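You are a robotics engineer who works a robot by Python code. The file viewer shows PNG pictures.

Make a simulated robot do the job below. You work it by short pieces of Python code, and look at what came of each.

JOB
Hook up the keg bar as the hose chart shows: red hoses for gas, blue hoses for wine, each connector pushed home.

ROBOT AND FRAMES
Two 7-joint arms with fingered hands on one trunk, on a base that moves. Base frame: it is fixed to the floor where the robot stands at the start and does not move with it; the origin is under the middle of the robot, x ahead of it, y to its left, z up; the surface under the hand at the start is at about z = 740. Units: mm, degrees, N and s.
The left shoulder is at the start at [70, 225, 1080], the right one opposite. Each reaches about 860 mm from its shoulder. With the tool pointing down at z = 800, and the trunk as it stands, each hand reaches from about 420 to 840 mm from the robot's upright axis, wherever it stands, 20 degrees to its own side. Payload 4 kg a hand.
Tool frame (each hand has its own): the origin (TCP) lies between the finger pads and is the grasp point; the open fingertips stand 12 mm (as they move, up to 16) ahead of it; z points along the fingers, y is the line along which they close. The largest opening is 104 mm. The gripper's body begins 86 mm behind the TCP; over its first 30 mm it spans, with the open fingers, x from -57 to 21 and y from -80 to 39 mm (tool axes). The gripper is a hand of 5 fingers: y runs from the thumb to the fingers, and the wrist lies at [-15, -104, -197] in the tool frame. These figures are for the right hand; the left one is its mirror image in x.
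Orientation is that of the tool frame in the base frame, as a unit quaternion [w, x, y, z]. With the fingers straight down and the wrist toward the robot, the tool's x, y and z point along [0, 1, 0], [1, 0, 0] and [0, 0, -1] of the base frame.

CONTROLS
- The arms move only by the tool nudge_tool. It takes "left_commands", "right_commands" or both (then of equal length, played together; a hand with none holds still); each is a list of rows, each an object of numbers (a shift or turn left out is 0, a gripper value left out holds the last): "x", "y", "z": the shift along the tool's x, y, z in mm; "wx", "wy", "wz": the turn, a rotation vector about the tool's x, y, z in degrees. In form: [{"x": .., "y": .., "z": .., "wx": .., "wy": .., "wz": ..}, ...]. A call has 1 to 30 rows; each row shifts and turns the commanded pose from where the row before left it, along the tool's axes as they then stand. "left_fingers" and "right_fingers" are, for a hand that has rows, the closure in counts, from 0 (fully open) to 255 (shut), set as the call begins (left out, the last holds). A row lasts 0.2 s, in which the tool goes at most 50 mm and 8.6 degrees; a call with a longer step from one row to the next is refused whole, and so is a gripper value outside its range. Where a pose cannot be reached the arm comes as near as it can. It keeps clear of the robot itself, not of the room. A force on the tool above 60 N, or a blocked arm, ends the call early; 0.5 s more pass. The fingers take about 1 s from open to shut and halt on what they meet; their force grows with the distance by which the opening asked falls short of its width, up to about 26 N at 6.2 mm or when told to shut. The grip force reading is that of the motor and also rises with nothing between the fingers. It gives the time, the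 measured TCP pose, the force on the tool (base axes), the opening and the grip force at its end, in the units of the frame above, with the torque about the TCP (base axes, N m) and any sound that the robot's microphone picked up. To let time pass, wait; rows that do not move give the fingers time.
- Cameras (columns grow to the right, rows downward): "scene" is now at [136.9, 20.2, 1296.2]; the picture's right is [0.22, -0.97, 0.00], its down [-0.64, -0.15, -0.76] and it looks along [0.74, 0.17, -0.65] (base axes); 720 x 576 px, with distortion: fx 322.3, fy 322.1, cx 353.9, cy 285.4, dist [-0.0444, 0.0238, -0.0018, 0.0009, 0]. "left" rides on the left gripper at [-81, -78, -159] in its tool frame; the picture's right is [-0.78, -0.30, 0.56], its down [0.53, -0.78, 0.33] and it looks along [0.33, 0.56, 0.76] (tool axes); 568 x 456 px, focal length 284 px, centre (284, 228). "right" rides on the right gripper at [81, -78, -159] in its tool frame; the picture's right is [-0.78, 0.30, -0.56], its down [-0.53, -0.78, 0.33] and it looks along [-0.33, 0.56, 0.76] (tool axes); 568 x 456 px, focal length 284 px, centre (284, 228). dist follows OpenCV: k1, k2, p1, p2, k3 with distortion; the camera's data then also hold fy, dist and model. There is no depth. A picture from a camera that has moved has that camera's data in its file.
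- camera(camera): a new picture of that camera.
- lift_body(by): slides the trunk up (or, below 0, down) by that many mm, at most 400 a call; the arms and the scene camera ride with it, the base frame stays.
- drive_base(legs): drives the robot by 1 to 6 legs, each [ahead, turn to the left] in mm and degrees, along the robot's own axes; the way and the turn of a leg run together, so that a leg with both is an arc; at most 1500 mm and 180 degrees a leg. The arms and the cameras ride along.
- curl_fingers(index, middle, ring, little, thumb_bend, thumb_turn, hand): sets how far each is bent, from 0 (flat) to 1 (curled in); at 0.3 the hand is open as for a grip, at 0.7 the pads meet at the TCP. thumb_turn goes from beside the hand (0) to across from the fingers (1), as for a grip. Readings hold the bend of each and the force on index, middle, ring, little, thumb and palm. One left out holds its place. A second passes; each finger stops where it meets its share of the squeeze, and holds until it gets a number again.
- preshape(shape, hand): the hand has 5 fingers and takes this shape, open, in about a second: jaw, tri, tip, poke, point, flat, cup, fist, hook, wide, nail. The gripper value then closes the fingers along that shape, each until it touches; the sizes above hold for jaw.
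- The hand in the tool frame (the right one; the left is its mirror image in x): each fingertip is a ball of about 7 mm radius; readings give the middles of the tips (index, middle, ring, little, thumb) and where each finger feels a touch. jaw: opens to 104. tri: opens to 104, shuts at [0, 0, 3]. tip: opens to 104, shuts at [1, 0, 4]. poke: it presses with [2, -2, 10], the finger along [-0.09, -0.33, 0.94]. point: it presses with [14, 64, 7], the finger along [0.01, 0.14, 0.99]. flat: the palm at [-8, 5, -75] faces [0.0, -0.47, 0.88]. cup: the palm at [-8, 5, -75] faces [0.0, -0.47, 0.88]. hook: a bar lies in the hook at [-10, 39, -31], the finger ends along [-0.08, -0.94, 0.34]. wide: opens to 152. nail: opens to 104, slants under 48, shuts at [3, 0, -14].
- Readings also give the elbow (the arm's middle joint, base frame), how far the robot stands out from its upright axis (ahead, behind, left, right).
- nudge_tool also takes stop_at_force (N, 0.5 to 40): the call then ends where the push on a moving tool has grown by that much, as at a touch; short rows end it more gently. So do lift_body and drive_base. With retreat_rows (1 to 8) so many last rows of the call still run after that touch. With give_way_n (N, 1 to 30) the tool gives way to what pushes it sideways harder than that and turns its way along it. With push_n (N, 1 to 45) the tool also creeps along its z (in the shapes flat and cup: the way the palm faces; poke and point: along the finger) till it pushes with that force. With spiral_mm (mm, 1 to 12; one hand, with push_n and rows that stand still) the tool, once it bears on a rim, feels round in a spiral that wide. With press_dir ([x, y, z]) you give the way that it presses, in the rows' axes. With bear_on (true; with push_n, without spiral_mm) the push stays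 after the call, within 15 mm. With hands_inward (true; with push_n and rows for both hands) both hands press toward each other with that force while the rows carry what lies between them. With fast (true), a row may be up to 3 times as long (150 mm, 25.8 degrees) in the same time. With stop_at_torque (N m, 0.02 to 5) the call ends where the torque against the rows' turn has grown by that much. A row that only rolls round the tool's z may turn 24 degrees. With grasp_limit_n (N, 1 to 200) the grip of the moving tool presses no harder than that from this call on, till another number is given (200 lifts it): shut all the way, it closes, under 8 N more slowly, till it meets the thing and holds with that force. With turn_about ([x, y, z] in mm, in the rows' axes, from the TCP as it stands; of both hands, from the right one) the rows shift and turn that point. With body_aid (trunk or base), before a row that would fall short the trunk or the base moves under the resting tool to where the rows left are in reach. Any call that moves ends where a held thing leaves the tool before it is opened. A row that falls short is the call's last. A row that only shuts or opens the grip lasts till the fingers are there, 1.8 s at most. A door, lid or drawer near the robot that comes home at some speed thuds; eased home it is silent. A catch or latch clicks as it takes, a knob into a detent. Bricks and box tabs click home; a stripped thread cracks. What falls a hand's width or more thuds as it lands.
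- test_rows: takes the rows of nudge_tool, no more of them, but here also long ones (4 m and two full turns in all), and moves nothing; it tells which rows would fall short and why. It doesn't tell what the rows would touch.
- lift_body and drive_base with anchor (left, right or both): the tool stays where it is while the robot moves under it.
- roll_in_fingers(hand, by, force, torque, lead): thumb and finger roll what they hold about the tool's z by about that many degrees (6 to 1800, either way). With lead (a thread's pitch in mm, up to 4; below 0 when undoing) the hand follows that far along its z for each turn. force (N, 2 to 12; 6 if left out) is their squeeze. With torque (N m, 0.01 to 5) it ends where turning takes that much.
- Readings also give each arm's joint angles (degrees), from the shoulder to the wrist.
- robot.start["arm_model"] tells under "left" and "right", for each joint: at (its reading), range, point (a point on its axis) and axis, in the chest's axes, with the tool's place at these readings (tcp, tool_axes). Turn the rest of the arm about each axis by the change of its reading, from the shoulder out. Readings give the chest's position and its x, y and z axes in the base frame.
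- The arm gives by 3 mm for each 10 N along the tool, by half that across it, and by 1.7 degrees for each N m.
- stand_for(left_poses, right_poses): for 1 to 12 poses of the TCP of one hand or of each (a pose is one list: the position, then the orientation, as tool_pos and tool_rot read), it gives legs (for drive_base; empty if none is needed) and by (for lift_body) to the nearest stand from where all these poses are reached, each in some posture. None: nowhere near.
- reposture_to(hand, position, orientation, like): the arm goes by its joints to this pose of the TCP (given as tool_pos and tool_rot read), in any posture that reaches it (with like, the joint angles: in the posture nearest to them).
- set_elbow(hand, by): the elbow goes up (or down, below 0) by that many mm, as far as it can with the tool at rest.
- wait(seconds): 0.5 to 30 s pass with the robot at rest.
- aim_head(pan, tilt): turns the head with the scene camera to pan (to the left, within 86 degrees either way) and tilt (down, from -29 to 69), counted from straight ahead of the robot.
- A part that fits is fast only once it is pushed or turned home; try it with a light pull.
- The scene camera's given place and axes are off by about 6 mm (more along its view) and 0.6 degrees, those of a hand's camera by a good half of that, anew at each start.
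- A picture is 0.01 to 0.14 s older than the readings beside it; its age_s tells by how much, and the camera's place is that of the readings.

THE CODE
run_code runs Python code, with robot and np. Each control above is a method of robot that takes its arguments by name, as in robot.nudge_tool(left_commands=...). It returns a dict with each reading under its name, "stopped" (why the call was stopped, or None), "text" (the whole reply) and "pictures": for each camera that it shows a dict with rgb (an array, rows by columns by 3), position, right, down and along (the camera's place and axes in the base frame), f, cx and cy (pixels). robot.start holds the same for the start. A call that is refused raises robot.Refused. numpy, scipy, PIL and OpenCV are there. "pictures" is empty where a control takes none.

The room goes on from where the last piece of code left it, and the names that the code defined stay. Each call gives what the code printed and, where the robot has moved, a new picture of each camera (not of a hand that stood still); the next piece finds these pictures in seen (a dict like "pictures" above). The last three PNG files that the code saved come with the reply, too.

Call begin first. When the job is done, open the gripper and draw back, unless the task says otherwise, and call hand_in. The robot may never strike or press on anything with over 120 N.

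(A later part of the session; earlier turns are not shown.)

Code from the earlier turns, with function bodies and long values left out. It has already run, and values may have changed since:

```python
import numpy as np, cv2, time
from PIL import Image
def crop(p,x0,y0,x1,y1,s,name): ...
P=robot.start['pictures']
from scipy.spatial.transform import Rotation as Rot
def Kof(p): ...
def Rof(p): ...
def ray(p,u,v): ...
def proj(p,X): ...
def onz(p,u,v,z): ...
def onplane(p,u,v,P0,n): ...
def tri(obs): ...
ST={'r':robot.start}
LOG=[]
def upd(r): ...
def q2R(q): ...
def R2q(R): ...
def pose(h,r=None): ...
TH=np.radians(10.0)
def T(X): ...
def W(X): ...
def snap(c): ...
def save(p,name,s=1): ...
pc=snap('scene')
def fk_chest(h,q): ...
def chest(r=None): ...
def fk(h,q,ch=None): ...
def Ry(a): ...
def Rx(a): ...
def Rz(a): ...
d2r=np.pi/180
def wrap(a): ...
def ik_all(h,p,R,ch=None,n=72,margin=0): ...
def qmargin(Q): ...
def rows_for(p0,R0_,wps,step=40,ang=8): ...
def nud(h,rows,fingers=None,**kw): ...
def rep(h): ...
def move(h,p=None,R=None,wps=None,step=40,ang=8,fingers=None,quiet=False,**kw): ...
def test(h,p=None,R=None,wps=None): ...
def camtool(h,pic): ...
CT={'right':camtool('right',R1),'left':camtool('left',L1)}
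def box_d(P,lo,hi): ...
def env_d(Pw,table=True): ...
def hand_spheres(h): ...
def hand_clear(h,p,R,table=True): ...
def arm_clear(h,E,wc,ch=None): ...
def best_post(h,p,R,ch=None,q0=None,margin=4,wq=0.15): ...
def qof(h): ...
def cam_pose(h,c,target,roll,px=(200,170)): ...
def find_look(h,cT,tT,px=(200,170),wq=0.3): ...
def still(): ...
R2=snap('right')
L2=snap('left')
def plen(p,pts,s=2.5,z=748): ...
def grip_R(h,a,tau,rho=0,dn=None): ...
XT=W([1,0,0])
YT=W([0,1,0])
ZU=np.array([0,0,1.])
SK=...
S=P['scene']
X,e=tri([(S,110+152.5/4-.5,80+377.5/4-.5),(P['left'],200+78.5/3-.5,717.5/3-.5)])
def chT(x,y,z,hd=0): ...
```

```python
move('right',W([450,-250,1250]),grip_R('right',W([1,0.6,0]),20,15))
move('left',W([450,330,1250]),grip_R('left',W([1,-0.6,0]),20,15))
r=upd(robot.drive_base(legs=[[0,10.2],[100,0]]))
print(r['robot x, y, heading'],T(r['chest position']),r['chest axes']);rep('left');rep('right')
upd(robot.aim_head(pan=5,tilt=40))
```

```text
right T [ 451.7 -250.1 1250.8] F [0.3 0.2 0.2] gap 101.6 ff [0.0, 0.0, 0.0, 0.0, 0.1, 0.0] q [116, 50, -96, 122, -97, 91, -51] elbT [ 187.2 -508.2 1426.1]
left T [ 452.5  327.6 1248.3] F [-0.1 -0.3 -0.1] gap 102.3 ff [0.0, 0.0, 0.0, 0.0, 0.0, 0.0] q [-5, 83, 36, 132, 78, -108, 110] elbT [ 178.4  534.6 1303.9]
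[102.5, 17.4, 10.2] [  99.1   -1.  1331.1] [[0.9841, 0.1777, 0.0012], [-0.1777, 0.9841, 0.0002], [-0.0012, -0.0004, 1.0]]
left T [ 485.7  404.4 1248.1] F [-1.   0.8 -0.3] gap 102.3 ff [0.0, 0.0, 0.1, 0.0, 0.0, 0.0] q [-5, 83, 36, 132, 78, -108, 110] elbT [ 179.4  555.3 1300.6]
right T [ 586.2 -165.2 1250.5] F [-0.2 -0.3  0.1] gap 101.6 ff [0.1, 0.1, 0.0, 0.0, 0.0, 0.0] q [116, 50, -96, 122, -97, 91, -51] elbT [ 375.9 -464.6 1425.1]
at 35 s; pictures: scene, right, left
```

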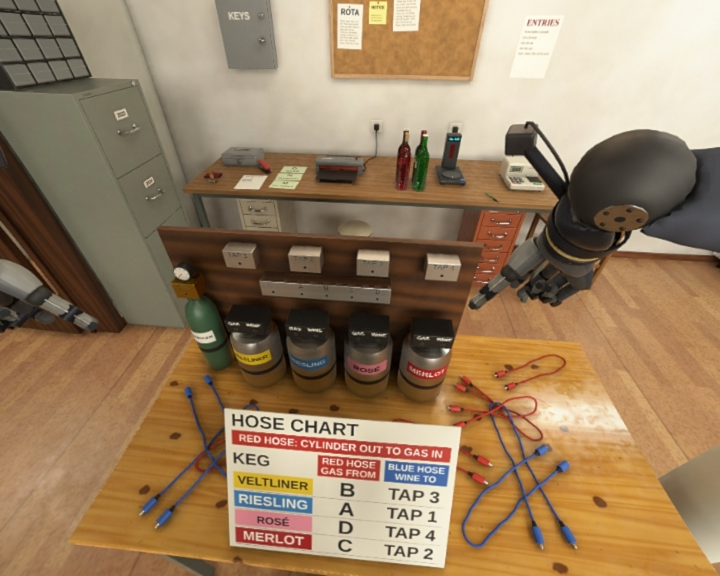

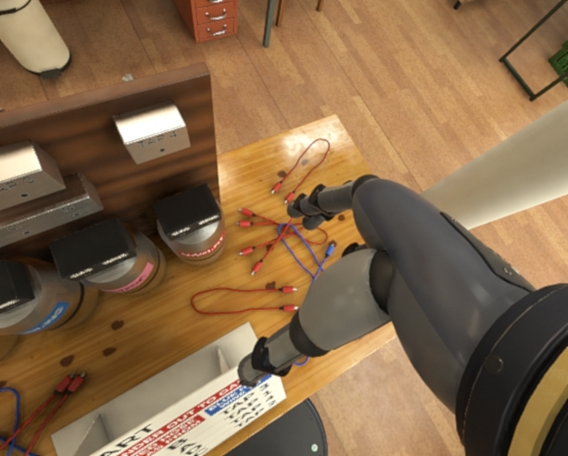

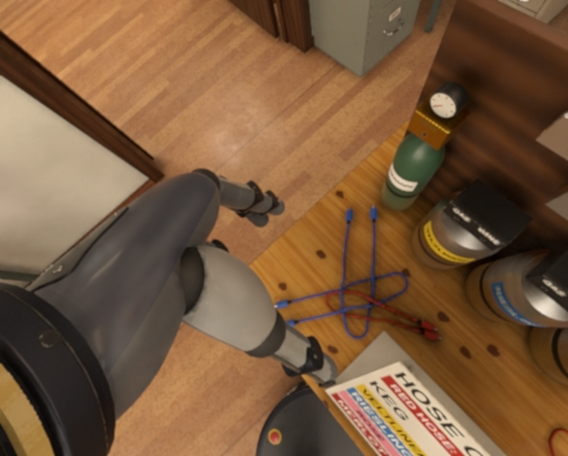

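```python
def interp(p0,R0_,wps,step=25,ang=6):
    out=[];pc,Rc=p0,R0_
    for p1,R1 in wps:
        rv=Rot.from_matrix(Rc.T@R1).as_rotvec(); dp=p1-pc
        n=max(1,int(np.ceil(max(np.linalg.norm(dp)/step,np.linalg.norm(rv)/d2r/ang))))
        for i in range(1,n+1): out.append((pc+dp*i/n,Rc@Rot.from_rotvec(rv*i/n).as_matrix()))
        pc,Rc=p1,R1
    return out
def other(h): return 'left' if h=='right' else 'right'
def body_spheres(h,p=None,R=None,E=None):
    if p is None: p,R=pose(h); E=np.array(ST['r'][h+'_elbow'])
    C,r=hand_spheres(h); C=p+C@R.T
    if E is not None:
        t=np.linspace(0,1,6)[:-1,None]; C=np.vstack([C,E+(C[2]-E)*t]); r=np.r_[r,[58,56,54,52,50]]
    return C,r
def hh_clear(h,p,R,E=None,o=None):
    C,r=body_spheres(h,p,R,E); D,s=o or body_spheres(other(h))
    return (np.linalg.norm(C[:,None]-D[None],axis=-1)-r[:,None]-s[None]).min()
def sim_path(h,wps,start=None,q0=None,ch=None,table=True):
    p0,R0_=start or pose(h); q=qof(h) if q0 is None else q0
    res=dict(hand=(1e9,),arm=1e9,hh=1e9,jump=0,m=1e9,fail=None,self=1e9); o=body_spheres(other(h))
    for k,(p,R) in enumerate(interp(p0,R0_,wps)):
        res['hand']=min(res['hand'],hand_clear(h,p,R,table))
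        Q,E,wc=ik_all(h,p,R,ch,n=120)
        if len(Q)==0: res['fail']=k; break
        dq=np.linalg.norm(Q-q,axis=1); cost=dq+np.maximum(0,15-qmargin(Q))*1.5
        i=np.argmin(cost); res['jump']=max(res['jump'],np.abs(Q[i]-q).max()); q=Q[i]
        d,ds=arm_clear(h,E[i:i+1],wc,ch); res['arm']=min(res['arm'],d[0]);res['self']=min(res['self'],ds[0]); res['m']=min(res['m'],qmargin(q))
        res['hh']=min(res['hh'],hh_clear(h,p,R,E[i],o))
    res['q']=q; return res
def fmt(s): return 'hand %.0f %s#%d arm %.0f self %.0f hh %.0f jump %.0f m %.0f fail %s q %s'%(*s['hand'],s['arm'],s['self'],s['hh'],s['jump'],s['m'],s['fail'],np.round(s['q']).astype(int).tolist())
def go(h,p=None,R=None,wps=None,minc=15,minhh=15,table=True,quiet=False,**kw):
    p0,R0_=pose(h)
    if wps is None: wps=[(p0 if p is None else np.array(p,float),R0_ if R is None else R)]
    s=sim_path(h,wps,table=table); t=test(h,wps=wps)['text']
    ok=t.startswith('every row is in reach')
    if s['hand'][0]<minc or s['arm']<10 or s['hh']<minhh or not ok:
        raise RuntimeError('path refused: '+fmt(s)+' | '+t[:400])
    r=move(h,wps=wps,quiet=quiet,**kw)
    if r['stopped'] and not kw.get('stop_at_force'): raise RuntimeError('stopped '+r['stopped'])
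    return r
def look(h,cT,tT,px=(200,170),pick=0):
    for o in find_look(h,cT,tT,px)[pick:]:
        s=sim_path(h,[(o[2],o[3])])
        if s['fail'] is None and s['jump']<30 and s['hand'][0]>25 and s['arm']>25 and s['hh']>30 and s['self']>10:
            try: go(h,o[2],o[3],quiet=True)
            except RuntimeError as e: print(e); continue
            still(); return snap(h)
    print('no look',cT,tT)
upd(robot.nudge_tool(right_commands=[{}],right_fingers=200,left_commands=[{}],left_fingers=200))
print(ST['r']['right_fingertips'],ST['r']['right_finger_gap'])
SV=[]
for c,t in[([520,-150,1230],[750,-60,1030]),([520,-20,1200],[750,-30,1030]),([540,-280,1120],[740,-80,1030]),([520,80,1250],[750,60,1030])]:
    p=look('right',c,t)
    if p: SV.append(p); rep('right')
Image.fromarray(np.vstack([np.hstack([SV[0]['rgb'],SV[1]['rgb']]),np.hstack([SV[2]['rgb'],SV[-1]['rgb']])])).save('a.png')
```

```text
[[8.8, 17.3, 3.2], [-8.7, 18.3, 4.0], [-25.4, -7.2, -54.6], [-37.2, -7.6, -62.1], [-0.1, -17.5, 1.6]] 23.0
right T [ 651.7 -181.3 1088.6] F [-1.3 -0.4  0.2] gap 22.6 ff [0.1, 0.0, 0.0, 0.0, 0.0, 0.0] q [95, 60, -112, 120, -147, 41, -104] elbT [ 348.4 -500.1 1344.2]
right T [ 693.5  -88.  1145. ] F [0.2 0.8 0.2] gap 22.6 ff [0.0, 0.1, 0.0, 0.0, 0.0, 0.0] q [112, 21, -122, 110, -138, 68, -137] elbT [ 467.1 -327.4 1439.8]
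right T [ 603.3 -139.5 1003. ] F [ 0.2 -0.4  0.4] gap 22.6 ff [0.0, 0.1, 0.0, 0.0, 0.0, 0.0] q [23, 59, -59, 105, -143, -2, -58] elbT [ 250.3 -498.3 1165.8]
right T [ 676.2   -4.4 1166.8] F [-0.2  0.3  0.2] gap 22.6 ff [0.0, 0.0, 0.1, 0.0, 0.0, 0.0] q [104, 12, -105, 99, -126, 80, -136] elbT [ 487.5 -271.6 1411. ]
at 53 s; pictures: scene, right, left, a.png
```

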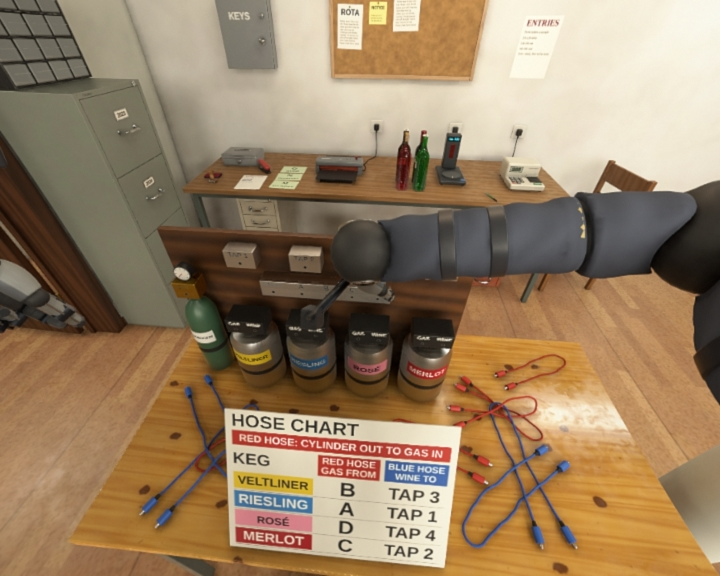

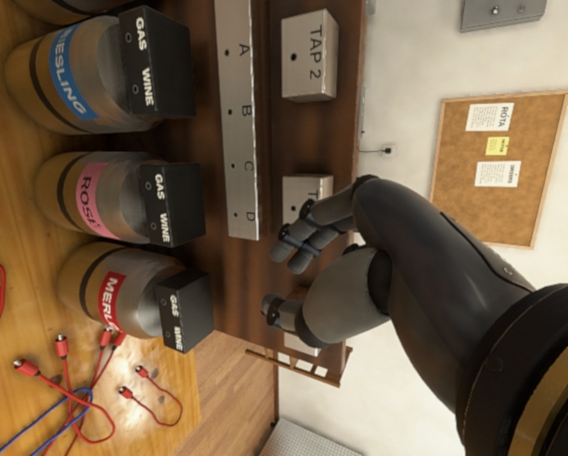

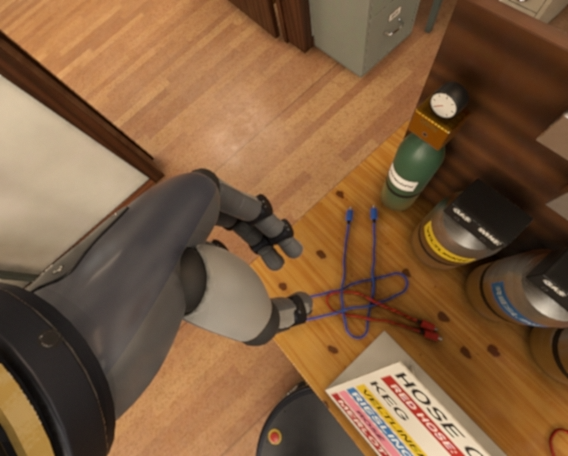

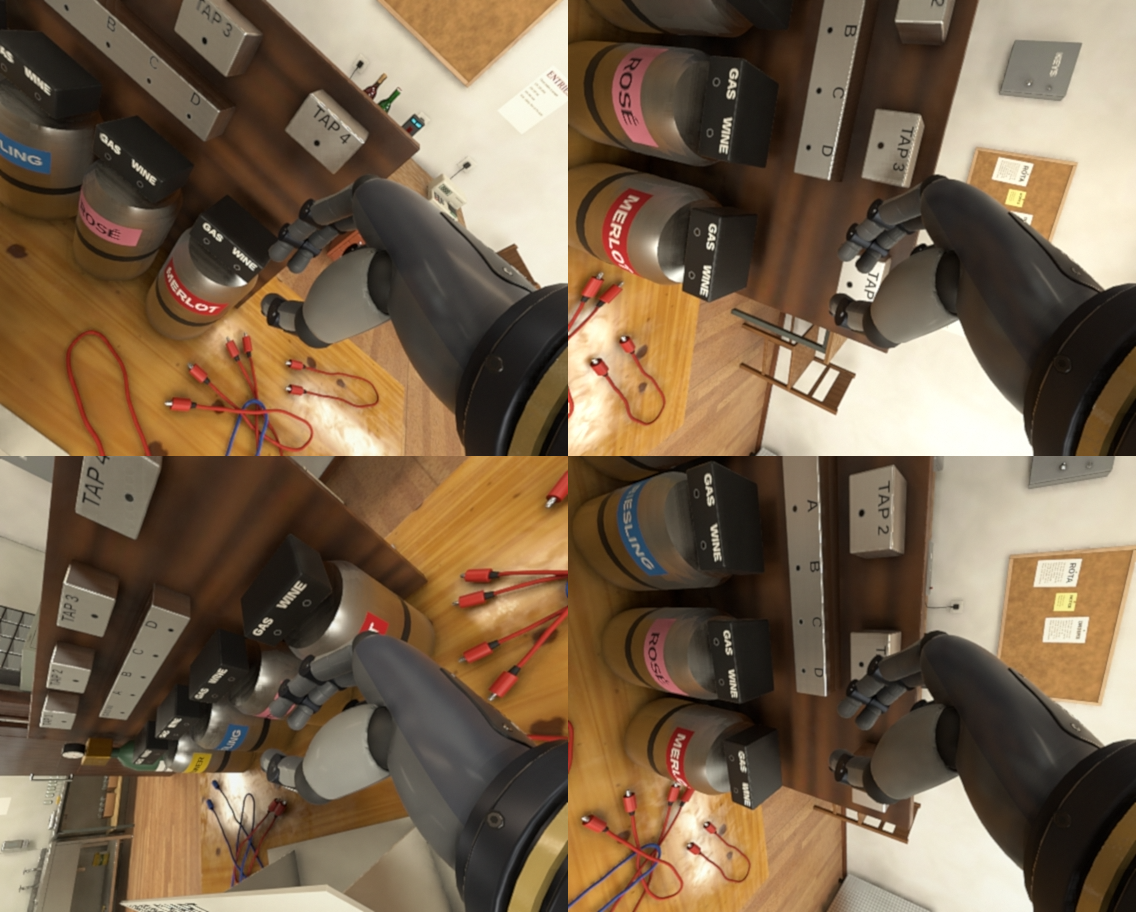

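```python
for c,t in[([560,150,1180],[750,150,1030]),([600,-60,1130],[750,-60,1040])]:
    p=look('right',c,t)
    if p: SV.append(p); rep('right')
p,R=pose('right'); go('right',p+W([-60,-60,130]))
go('right',W([520,-330,1230]),grip_R('right',W([1,0.6,0]),20,15))
for c,t in[([520,400,1230],[750,350,1030]),([560,480,1130],[750,350,1030]),([560,300,1170],[750,300,1030]),([540,150,1220],[750,150,1030]),([560,30,1200],[750,50,1030]),([600,380,1120],[750,380,1040])]:
    p=look('left',c,t)
    if p: SV.append(p); rep('left')
def grid(ims,name,nc=3):
    ims=[i['rgb'] if isinstance(i,dict) else i for i in ims]
    H=max(i.shape[0] for i in ims);Wd=max(i.shape[1] for i in ims);nr=-(-len(ims)//nc)
    G=np.zeros((H*nr,Wd*min(nc,len(ims)),3),np.uint8)
    for k,i in enumerate(ims): G[k//nc*H:k//nc*H+i.shape[0],k%nc*Wd:k%nc*Wd+i.shape[1]]=i
    Image.fromarray(G).save(name)
grid(SV[4:],'a.png')
```

```text
right T [ 715.8   67.  1095.5] F [0.2 0.7 1. ] gap 22.6 ff [0.1, 0.1, 0.0, 0.0, 0.1, 0.0] q [94, 2, -108, 85, -140, 73, -121] elbT [ 499.9 -216.7 1349.2]
no look [600, -60, 1130] [750, -60, 1040]
right T [ 655.1    5.8 1226.3] F [-0.3  0.4  0.5] gap 22.6 ff [0.1, 0.1, 0.0, 0.0, 0.1, 0.0] q [109, 16, -99, 107, -127, 83, -124] elbT [ 479.2 -293.4 1427. ]
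right T [ 518.7 -327.4 1230.5] F [ 0.5 -0.8  0.3] gap 22.6 ff [0.0, 0.0, 0.0, 0.2, 0.1, 0.1] q [104, 83, -81, 134, -101, 97, -64] elbT [ 226.3 -550.7 1347.7]
left T [ 590.5  361.6 1053. ] F [-0.2 -0.8  0. ] gap 20.4 ff [0.1, 0.0, 0.0, 0.1, 0.1, 0.0] q [-15, 47, 17, 119, 51, -57, 84] elbT [ 125.6  472.8 1113.7]
left T [ 637.9  324.4 1042. ] F [-0.8 -0.6 -0.8] gap 20.4 ff [0.1, 0.0, 0.0, 0.1, 0.0, 0.0] q [-6, 31, 15, 101, 80, -54, 93] elbT [ 160.2  402.5 1053.2]
left T [651.1 323.1 999.4] F [ 0.7 -0.7  0.5] gap 20.4 ff [0.0, 0.0, 0.0, 0.0, 0.1, 0.0] q [-1, 41, -5, 113, 22, -52, 76] elbT [ 183.8  438.8 1081. ]
left T [ 648.5  231.9 1079.9] F [-0.  -0.6  0.2] gap 20.4 ff [0.0, 0.0, 0.1, 0.0, 0.0, 0.0] q [30, 45, -32, 122, 24, -80, 44] elbT [ 302.2  452.5 1131.9]
left T [ 657.1  120.8 1058.4] F [-0.7  0.2 -0.4] gap 20.4 ff [0.0, 0.0, 0.1, 0.1, 0.0, 0.0] q [35, 25, -44, 116, 4, -92, 56] elbT [ 354.7  352.3 1090.5]
no look [600, 380, 1120] [750, 380, 1040]
at 71 s; pictures: scene, right, left, a.png
```

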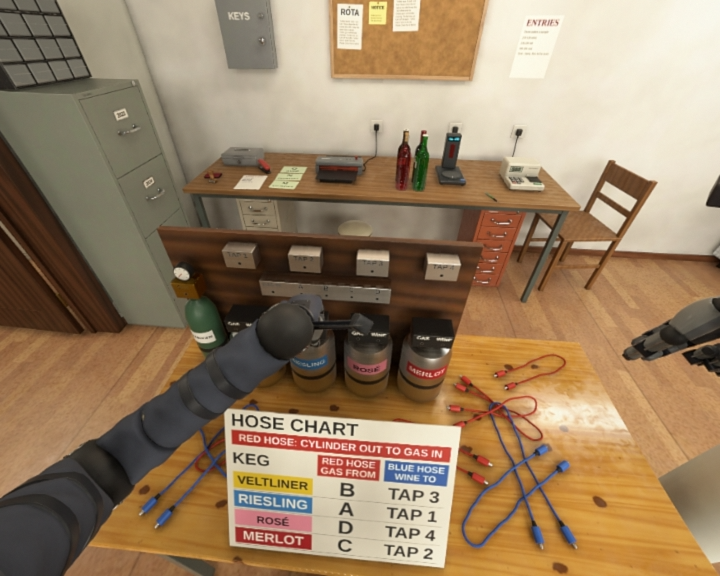

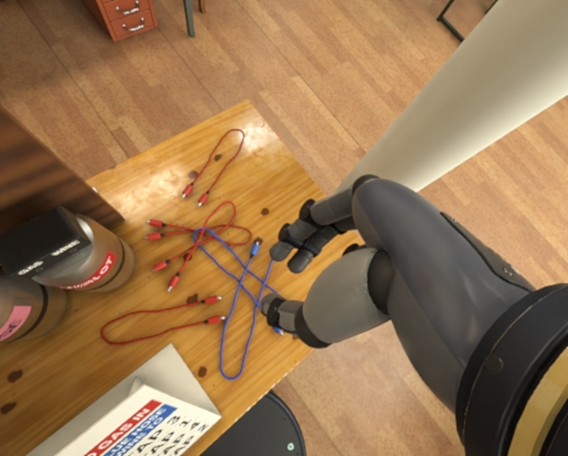

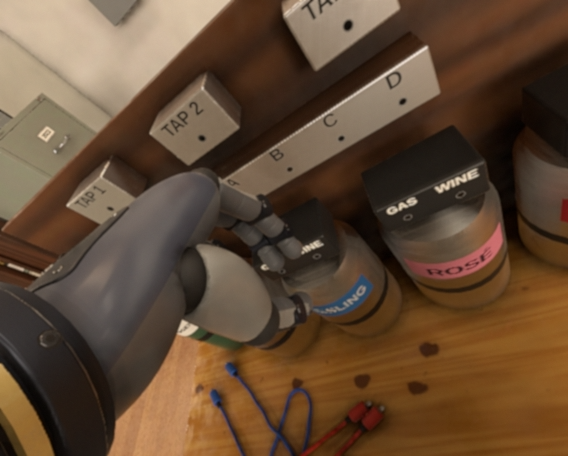

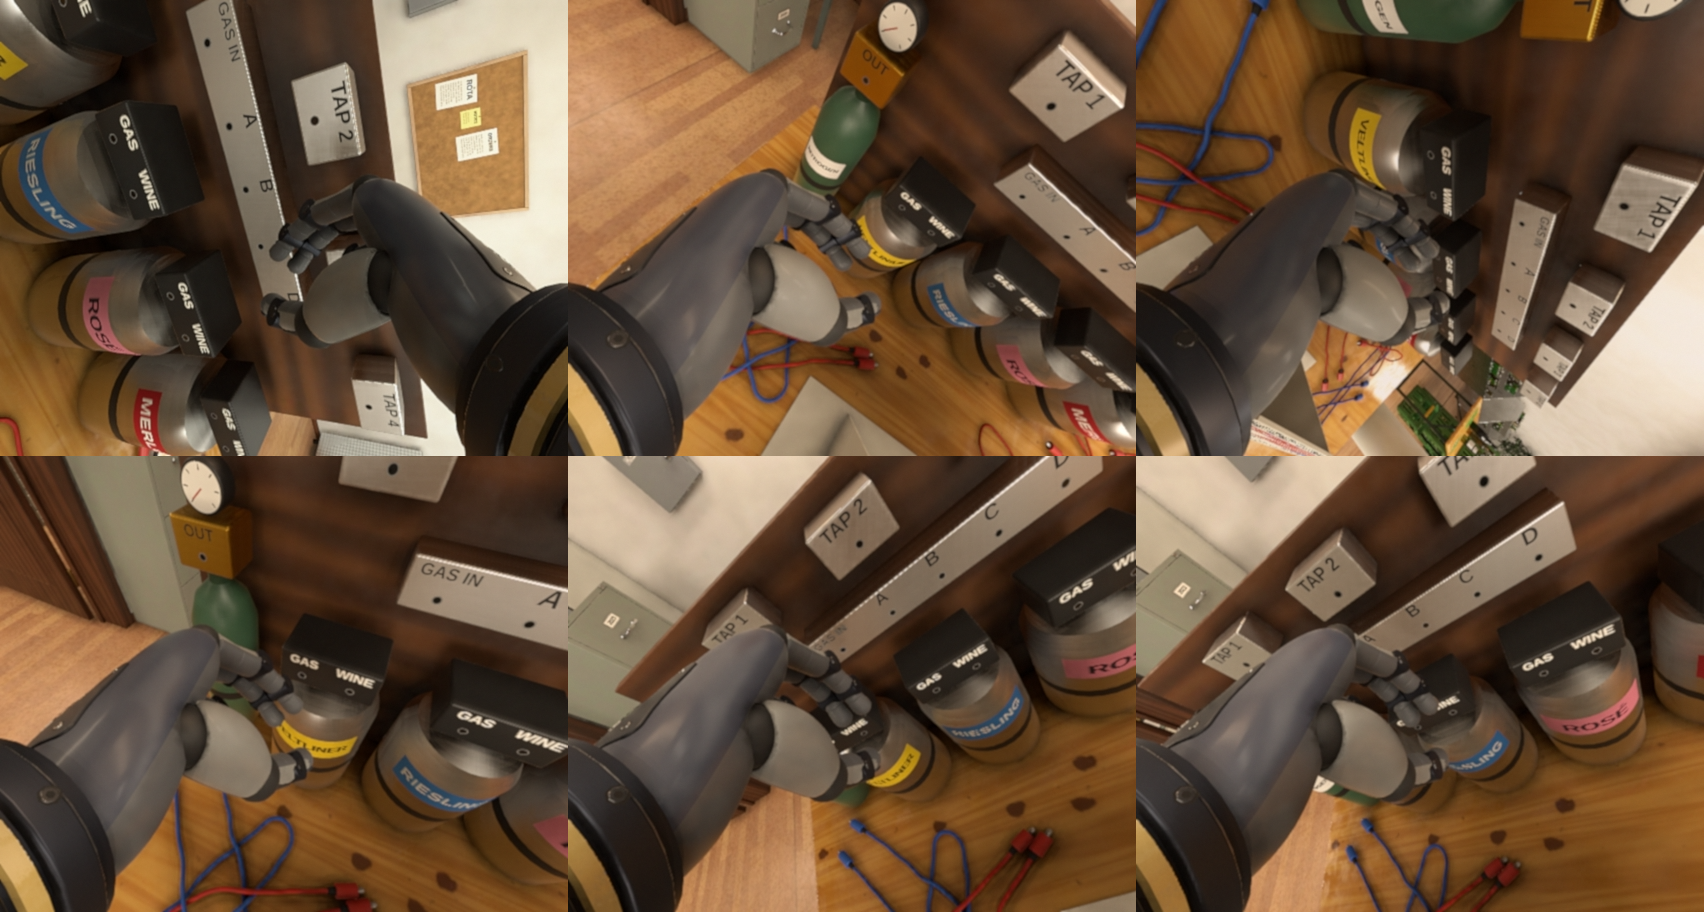

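```python
p,R=pose('left'); go('left',p+W([-40,60,170]))
upd(robot.set_elbow(hand='left',by=150))
go('left',W([500,480,1250]),grip_R('left',W([1,-0.6,0]),20,15))
still()
for pan,tilt in[(5,40),(25,35),(-15,45),(10,60),(10,15)]:
    upd(robot.aim_head(pan=pan,tilt=tilt)); still(); SV.append(snap('scene'))
def rectify(p,C,e1,e2,half=(20,20),s=4):
    """image of plane through C; e1 to the right, e2 up; s px per mm"""
    a=(np.arange(int(2*half[0]*s))+.5)/s-half[0]; b=half[1]-(np.arange(int(2*half[1]*s))+.5)/s
    A,B=np.meshgrid(a,b); X=C+A[...,None]*e1+B[...,None]*e2
    c=(X-np.array(p['position']))@Rof(p); z=np.where(c[...,2]>1,c[...,2],1e-3); x=c[...,0]/z;y=c[...,1]/z
    if 'dist' in p:
        k1,k2,p1,p2,k3=p['dist']; r2=x*x+y*y; f=1+k1*r2+k2*r2*r2
        x,y=x*f+2*p1*x*y+p2*(r2+2*x*x),y*f+p1*(r2+2*y*y)+2*p2*x*y
    u=np.clip(x*p['f']+p['cx'],-1e4,1e4);v=np.clip(y*p.get('fy',p['f'])+p['cy'],-1e4,1e4)
    return cv2.remap(p['rgb'],u.astype(np.float32),v.astype(np.float32),cv2.INTER_CUBIC)
def find_hole(p,name,C,rad=12):
    s=4;I=rectify(p,C,-YT,ZU,(20,20),s); g=I.astype(np.float32).mean(2)
    yy,xx=np.mgrid[-24:25,-24:25]/s; rr=np.hypot(xx,yy)
    if name[-1] in 'gw': tp=np.exp(-(rr-3.2)**2/2/0.9**2)-0.6*(rr<2.3)
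    else: tp=-1/(1+np.exp((rr-2.8)/0.6))
    m=cv2.matchTemplate(g,tp.astype(np.float32),cv2.TM_CCOEFF_NORMED)
    y,x=np.mgrid[:m.shape[0],:m.shape[1]]; a=(x+24+.5)/s-20;b=20-(y+24+.5)/s
    m=np.where(np.hypot(a,b)<rad,m,-1); i=np.unravel_index(np.argmax(m),m.shape)
    X=C-YT*a[i]+ZU*b[i]; I=I.copy()
    if name[-1] in 'gw': I=np.clip(I.astype(float)*2.2,0,255).astype(np.uint8)
    cv2.circle(I,(int(i[1]+24),int(i[0]+24)),22,(0,255,0),1)
    return proj(p,X),m[i],I,(a[i],b[i])
OB=[];tiles=[]
for k,p in enumerate(SV):
    for n in SK:
        uv=proj(p,W(SK[n])); H,Wd=p['rgb'].shape[:2]
        if not(6<uv[0]<Wd-6 and 6<uv[1]<H-6): continue
        if p['cam']=='scene' and n[-1] in 'gw': continue
        uv,sc,I,ab=find_hole(p,n,W(SK[n]))
        if sc>0.6:
            OB.append((k,n,uv,sc)); I=cv2.resize(I,(100,100)); cv2.putText(I,'%d %s %d'%(k,n,sc*100),(2,10),0,0.35,(255,255,0)); tiles.append(I)
grid(tiles,'a.png',15);print(len(OB))
```

```text
left T [ 617.1  180.3 1228.4] F [ 0.3 -0.2 -0.3] gap 20.5 ff [0.0, 0.0, 0.1, 0.0, 0.0, 0.0] q [54, 32, -32, 129, 28, -115, 53] elbT [ 409.   390.3 1177.5]
left T [ 498.7  479.6 1250.2] F [ 1.  -0.2  0.1] gap 20.5 ff [0.1, 0.0, 0.0, 0.1, 0.0, 0.0] q [85, 101, -61, 118, 84, -89, 84] elbT [ 117.   554.  1339.1]
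106
at 86 s; pictures: scene, left, a.png
```

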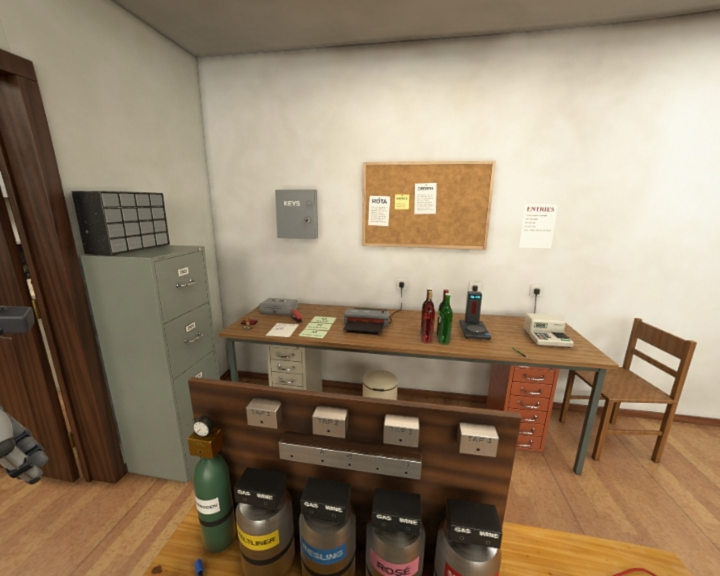

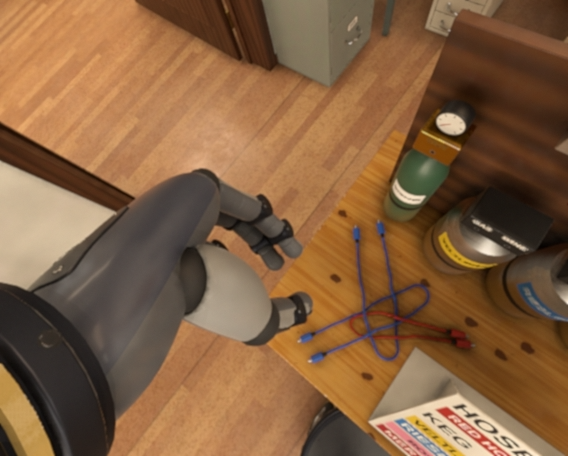

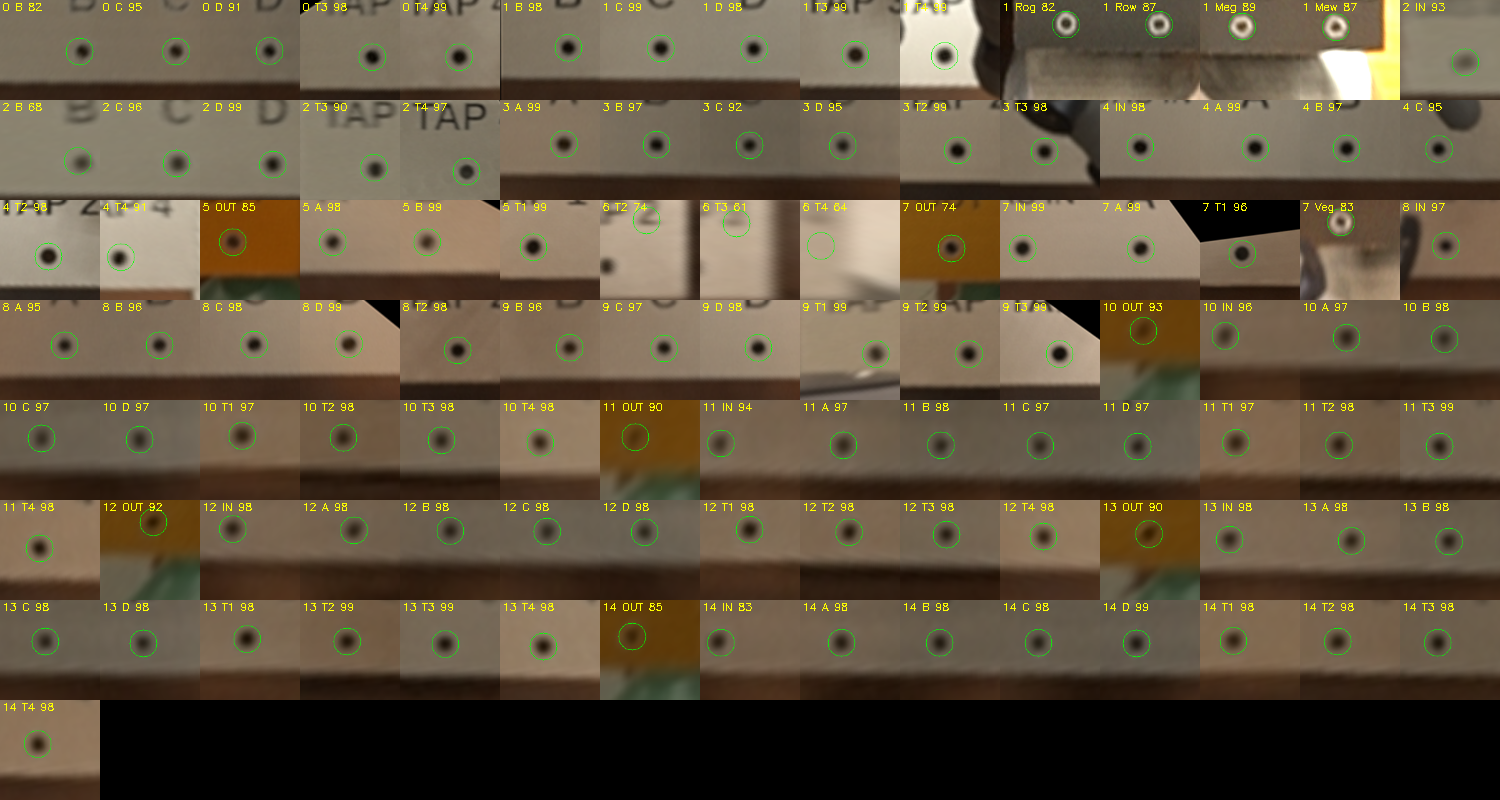

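```python
for n in SK:
    if n[-1] in 'gw': SK[n]=(728,SK[n][1],980)
def detect(views,names=None,thr=0.7,rad=12):
    OB=[];tiles=[]
    for k,p in enumerate(views):
        for n in names or SK:
            uv=proj(p,W(SK[n])); H,Wd=p['rgb'].shape[:2]
            if not(6<uv[0]<Wd-6 and 6<uv[1]<H-6): continue
            d=W(SK[n])-p['position']
            if d@XT/np.linalg.norm(d)<0.33: continue
            uv,sc,I,ab=find_hole(p,n,W(SK[n]),rad)
            if sc>(thr if n[-1] in 'gw' else 0.8):
                OB.append((k,n,uv,sc)); I=cv2.resize(I,(100,100)); cv2.putText(I,'%d %s %d'%(k,n,sc*100),(2,10),0,0.35,(255,255,0)); tiles.append(I)
    return OB,tiles
OB,tiles=detect(SV,thr=0.6)
grid([t for t,o in zip(tiles,OB) if o[1][-1] in 'gw'],'a.png',12)
for n in SK:
    o=[(SV[k],*uv) for k,m,uv,sc in OB if m==n and SV[k]['cam']!='scene']
    if len(o)>1:
        X,e=tri(o); print(n,T(X),e)
```

```text
IN [ 799.1  250.7 1037.5] [2.8 1.1 1.6 2.4]
A [ 801.3  180.8 1037.3] [0.7 1.6 0.9 0.3 2.4]
B [ 800.9  120.7 1037. ] [1.8 0.8 1.3 2.5 1.4 2.8 1.5]
C [ 799.5   60.9 1037. ] [1.6 1.3 3.1 1.7 2.9 3.2 2.3]
D [ 798.2    0.5 1037.6] [1.2 1.8 3.2 2.9 2.8 2.1]
T1 [ 801.9  316.6 1117.5] [0.9 0.6 1.1]
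T2 [ 802.3  165.8 1116.3] [0.9 1.8 2.3 0.5]
T3 [ 799.1   16.1 1116.2] [1.8 1.6 2.4 1.9 2.8]
T4 [ 800.9 -132.  1115.1] [1.1 1.4 2.4 1.2]
Veg [739.7 341.4 961.8] [0.4 0.4]
Vew [746.  293.1 953.5] [0.4 0.4]
Rig [741.  189.9 960.5] [0.8 1.9 0.5 2.9]
Riw [742.1 141.8 958.7] [1.8 2.4 3.  1.4]
Rog [740.1  40.1 961.3] [1.3 1.9 3.1 3.3 2.8]
Row [743.3  -7.8 957.1] [2.  0.9 0.9 3.5]
Meg [ 731.8 -104.1  973.6] [7.2 2.6 7.4 5. ]
Mew [ 741.9 -156.8  958. ] [0.3 0.5 0.3]
at 86 s; pictures: a.png
```

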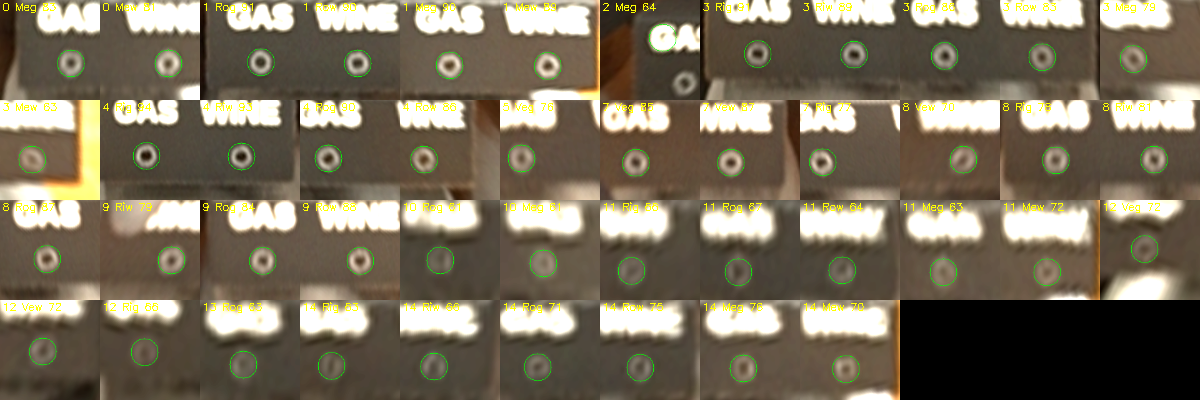

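```python
SK.update({'IN':(800,251,1037),'A':(800,181,1037),'B':(800,121,1037),'C':(800,61,1037),'D':(800,1,1037),'T1':(800,316,1117),'T2':(800,166,1117),'T3':(800,16,1117),'T4':(800,-133,1117),
 'Veg':(741,340,960),'Vew':(741,291,960),'Rig':(741,190,960),'Riw':(741,141,960),'Rog':(741,40,960),'Row':(741,-8,960),'Meg':(741,-109,960),'Mew':(741,-157,960),'OUT':(765,455,1040)})
SVa=SV+[dict(P[c],cam=c,st=robot.start) for c in('scene','left','right')]
OB,tiles=detect(SVa,thr=0.62,rad=10)
from scipy.optimize import least_squares
names=list(SK); cams=['right','left','scene']
def corr(p,c6,n6=None):
    q=dict(p); R=Rof(p); pos=np.array(p['position'])+R@c6[:3]; R=R@Rot.from_rotvec(c6[3:]*d2r).as_matrix()
    if n6 is not None: pos=pos+n6[:3]; R=Rot.from_rotvec(n6[3:]*d2r).as_matrix()@R
    q['position']=pos;q['right'],q['down'],q['along']=R.T; return q
def ba(views,OB,sp=0.8,sa=0.15):
    nv=len(views); byv={k:[o for o in OB if o[0]==k] for k in range(nv)}
    def un(x): return x[:3*len(names)].reshape(-1,3),x[3*len(names):3*len(names)+18].reshape(3,6),x[3*len(names)+18:].reshape(-1,6)
    def f(x,full=True):
        X,C,N=un(x);r=[]
        for k,p in enumerate(views):
            if not byv[k]: continue
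            q=corr(p,C[cams.index(p['cam'])],N[k])
            uv=np.atleast_2d(proj(q,W(X[[names.index(o[1]) for o in byv[k]]])))
            r.append(((uv-np.array([o[2] for o in byv[k]]))/0.3).ravel())
        if not full: return r
        return np.concatenate(r+[(C/np.array([[2,2,3,.35,.35,.35]]*2+[[4,4,6,.6,.6,.6]])).ravel(),(N/[sp,sp,sp,sa,sa,sa]).ravel()])
    x0=np.r_[np.array([SK[n] for n in names],float).ravel(),np.zeros(18+6*nv)]
    s=least_squares(f,x0,loss='soft_l1',f_scale=2); return (*un(s.x),f(s.x,False))
X,C,N,res=ba(SVa,OB)
np.set_printoptions(precision=2)
for n,x in zip(names,X): print(n,x)
print(C);print(N);print([round(float(np.sqrt((r**2).mean())*.3),2) for r in res])
np.set_printoptions(precision=1)
for p in SV[:10]: 
    a,b=camtool(p['cam'],p);print(p['cam'],a,np.round(Rot.from_matrix(CT[p['cam']][1].T@b).as_rotvec()/d2r,2).tolist())
```

```text
OUT [ 772.67  462.03 1031.68]
IN [ 797.5   252.08 1036.04]
A [ 797.44  182.13 1036.06]
B [ 797.53  122.26 1036.13]
C [ 797.61   62.41 1036.16]
D [ 797.71    2.49 1036.15]
T1 [ 797.5   317.02 1115.89]
T2 [ 797.64  167.18 1115.9 ]
T3 [ 797.65   17.46 1115.93]
T4 [ 797.79 -132.34 1115.98]
Veg [737.47 340.95 959.25]
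Vew [737.78 293.05 958.89]
Rig [737.7  191.02 959.16]
Riw [737.6  143.1  959.37]
Rog [737.62  41.22 959.49]
Row [737.74  -6.61 959.31]
Meg [ 737.84 -108.38  959.24]
Mew [ 737.78 -156.39  959.35]
[[-2.5   2.54 -4.2   0.31  0.26 -0.07]
 [-1.47  1.56  1.41 -0.34  0.03  0.09]
 [ 2.05  4.45  1.19  0.07  0.17 -0.3 ]]
[[-0.43 -0.11  0.21  0.07 -0.   -0.01]
 [ 0.3   0.12 -0.61 -0.03  0.03  0.08]
 [ 0.23 -0.27 -0.17 -0.06  0.04 -0.03]
 [-0.11 -0.06 -0.24 -0.06  0.04 -0.03]
 [-0.43 -0.74 -0.19 -0.11  0.03 -0.  ]
 [ 0.41  0.54 -0.22  0.05  0.04  0.09]
 [ 0.21 -0.11  0.49  0.   -0.13  0.01]
 [ 0.05 -0.45  0.51 -0.08 -0.07 -0.01]
 [-0.21  0.51 -0.36  0.07  0.06 -0.03]
 [-0.17  0.57  0.48  0.01 -0.01  0.04]
 [-0.16 -0.08  0.14 -0.    0.01 -0.01]
 [ 0.23  0.1  -0.24 -0.02  0.01 -0.02]
 [-0.02  0.07 -0.    0.01  0.01  0.01]
 [-0.06 -0.03  0.1   0.   -0.01  0.01]
 [ 0.15  0.05 -0.14  0.    0.    0.  ]
 [-0.06 -0.06  0.11 -0.01 -0.04  0.02]
 [-0.04  0.15 -0.05  0.06  0.03  0.05]
 [ 0.12 -0.19  0.21  0.03 -0.1  -0.05]]
[0.07, 0.08, 0.05, 0.08, 0.08, 0.07, 0.06, 0.06, 0.08, 0.12, 0.06, 0.1, 0.05, 0.07, 0.06, 0.06, 0.03, 0.07]
right [  80.6  -78.8 -157.6] [0.11, -0.01, -0.02]
right [  79.9  -78.2 -159.7] [0.09, 0.1, 0.13]
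right [  81.1  -77.  -158. ] [0.1, -0.06, 0.12]
right [  80.2  -78.5 -158. ] [0.26, -0.02, 0.06]
right [  81.3  -77.  -158.1] [0.07, 0.13, 0.02]
left [ -82.4  -80.8 -157. ] [0.16, 0.12, -0.01]
left [ -80.6  -79.5 -156.7] [0.17, -0.07, -0.08]
left [ -81.2  -79.  -158.5] [0.25, -0.07, 0.12]
left [ -83.   -78.9 -159.4] [0.11, -0.12, -0.1]
left [ -83.5  -79.  -157.7] [0.08, -0.05, -0.01]
at 86 s; pictures: none, as the robot has not moved
```

```python
SK={n:tuple(x) for n,x in zip(names,X)}; CC={c:C[i].copy() for i,c in enumerate(cams)}
def snap(c):
    p=robot.camera(camera=c)['pictures'][c]
    p=corr(p,CC[c]); p['st']={k:v for k,v in ST['r'].items() if k not in('pictures','text')}; p['cam']=c
    LOG.append(p); return p
SVc=[corr(p,CC[p['cam']],N[k]) for k,p in enumerate(SVa)]
R2c=corr(R2,CC['right']);L2c=corr(L2,CC['left'])
# camera in tool, averaged
CS={'right':[],'left':[]}
for p in SV[:10]+[R2,L2]:
    CS[p['cam']].append(camtool(p['cam'],corr(p,CC[p['cam']])))
def updCT():
    for h in CS:
        CT[h]=(np.mean([a for a,b in CS[h]],0),Rot.from_matrix([b for a,b in CS[h]]).mean().as_matrix())
updCT();print(CT['right'][0],CT['left'][0])
def topview(p,x0,x1,y0,y1,z,s=2,gridmm=50):
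    I=rectify(p,W([(x0+x1)/2,(y0+y1)/2,z]),-YT,XT,((y1-y0)/2,(x1-x0)/2),s).copy()
    if gridmm:
        for x in range(int(np.ceil(x0/gridmm))*gridmm,int(x1)+1,gridmm):
            v=int((x1-x)*s); cv2.line(I,(0,v),(8,v),(255,255,255),1); cv2.putText(I,str(x),(10,v+4),0,0.45,(255,255,255))
            for y in range(int(np.ceil(y0/gridmm))*gridmm,int(y1)+1,gridmm): cv2.drawMarker(I,(int((y1-y)*s),v),(255,255,255),cv2.MARKER_CROSS,5,1)
        for y in range(int(np.ceil(y0/gridmm))*gridmm,int(y1)+1,gridmm):
            cv2.putText(I,str(y),(int((y1-y)*s)-15,14),0,0.45,(255,255,255))
    return I
# table height from texture agreement
for A,B,reg in[(R2c,SVc[0],(600,680,-220,-60)),(L2c,SVc[7],(560,680,100,300)),(R2c,SVc[2],(650,800,-400,-230))]:
    sc=[]
    for z in np.arange(728,756,1.):
        a=topview(A,*reg,z,1,0).astype(float).mean(2);b=topview(B,*reg,z,1,0).astype(float).mean(2)
        a-=cv2.GaussianBlur(a,(0,0),8);b-=cv2.GaussianBlur(b,(0,0),8); sc.append((round(np.corrcoef(a.ravel(),b.ravel())[0,1],2),z))
    print(max(sc))
save(topview(R2c,330,970,-600,-50,749),'a.png');save(topview(L2c,330,800,120,600,749),'b.png')
```

```text
[  83.1  -83.1 -159.3] [ -80.   -79.1 -157. ]
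(np.float64(0.69), np.float64(744.0))
(np.float64(0.31), np.float64(742.0))
(np.float64(0.28), np.float64(749.0))
at 86 s; pictures: a.png, b.png
```

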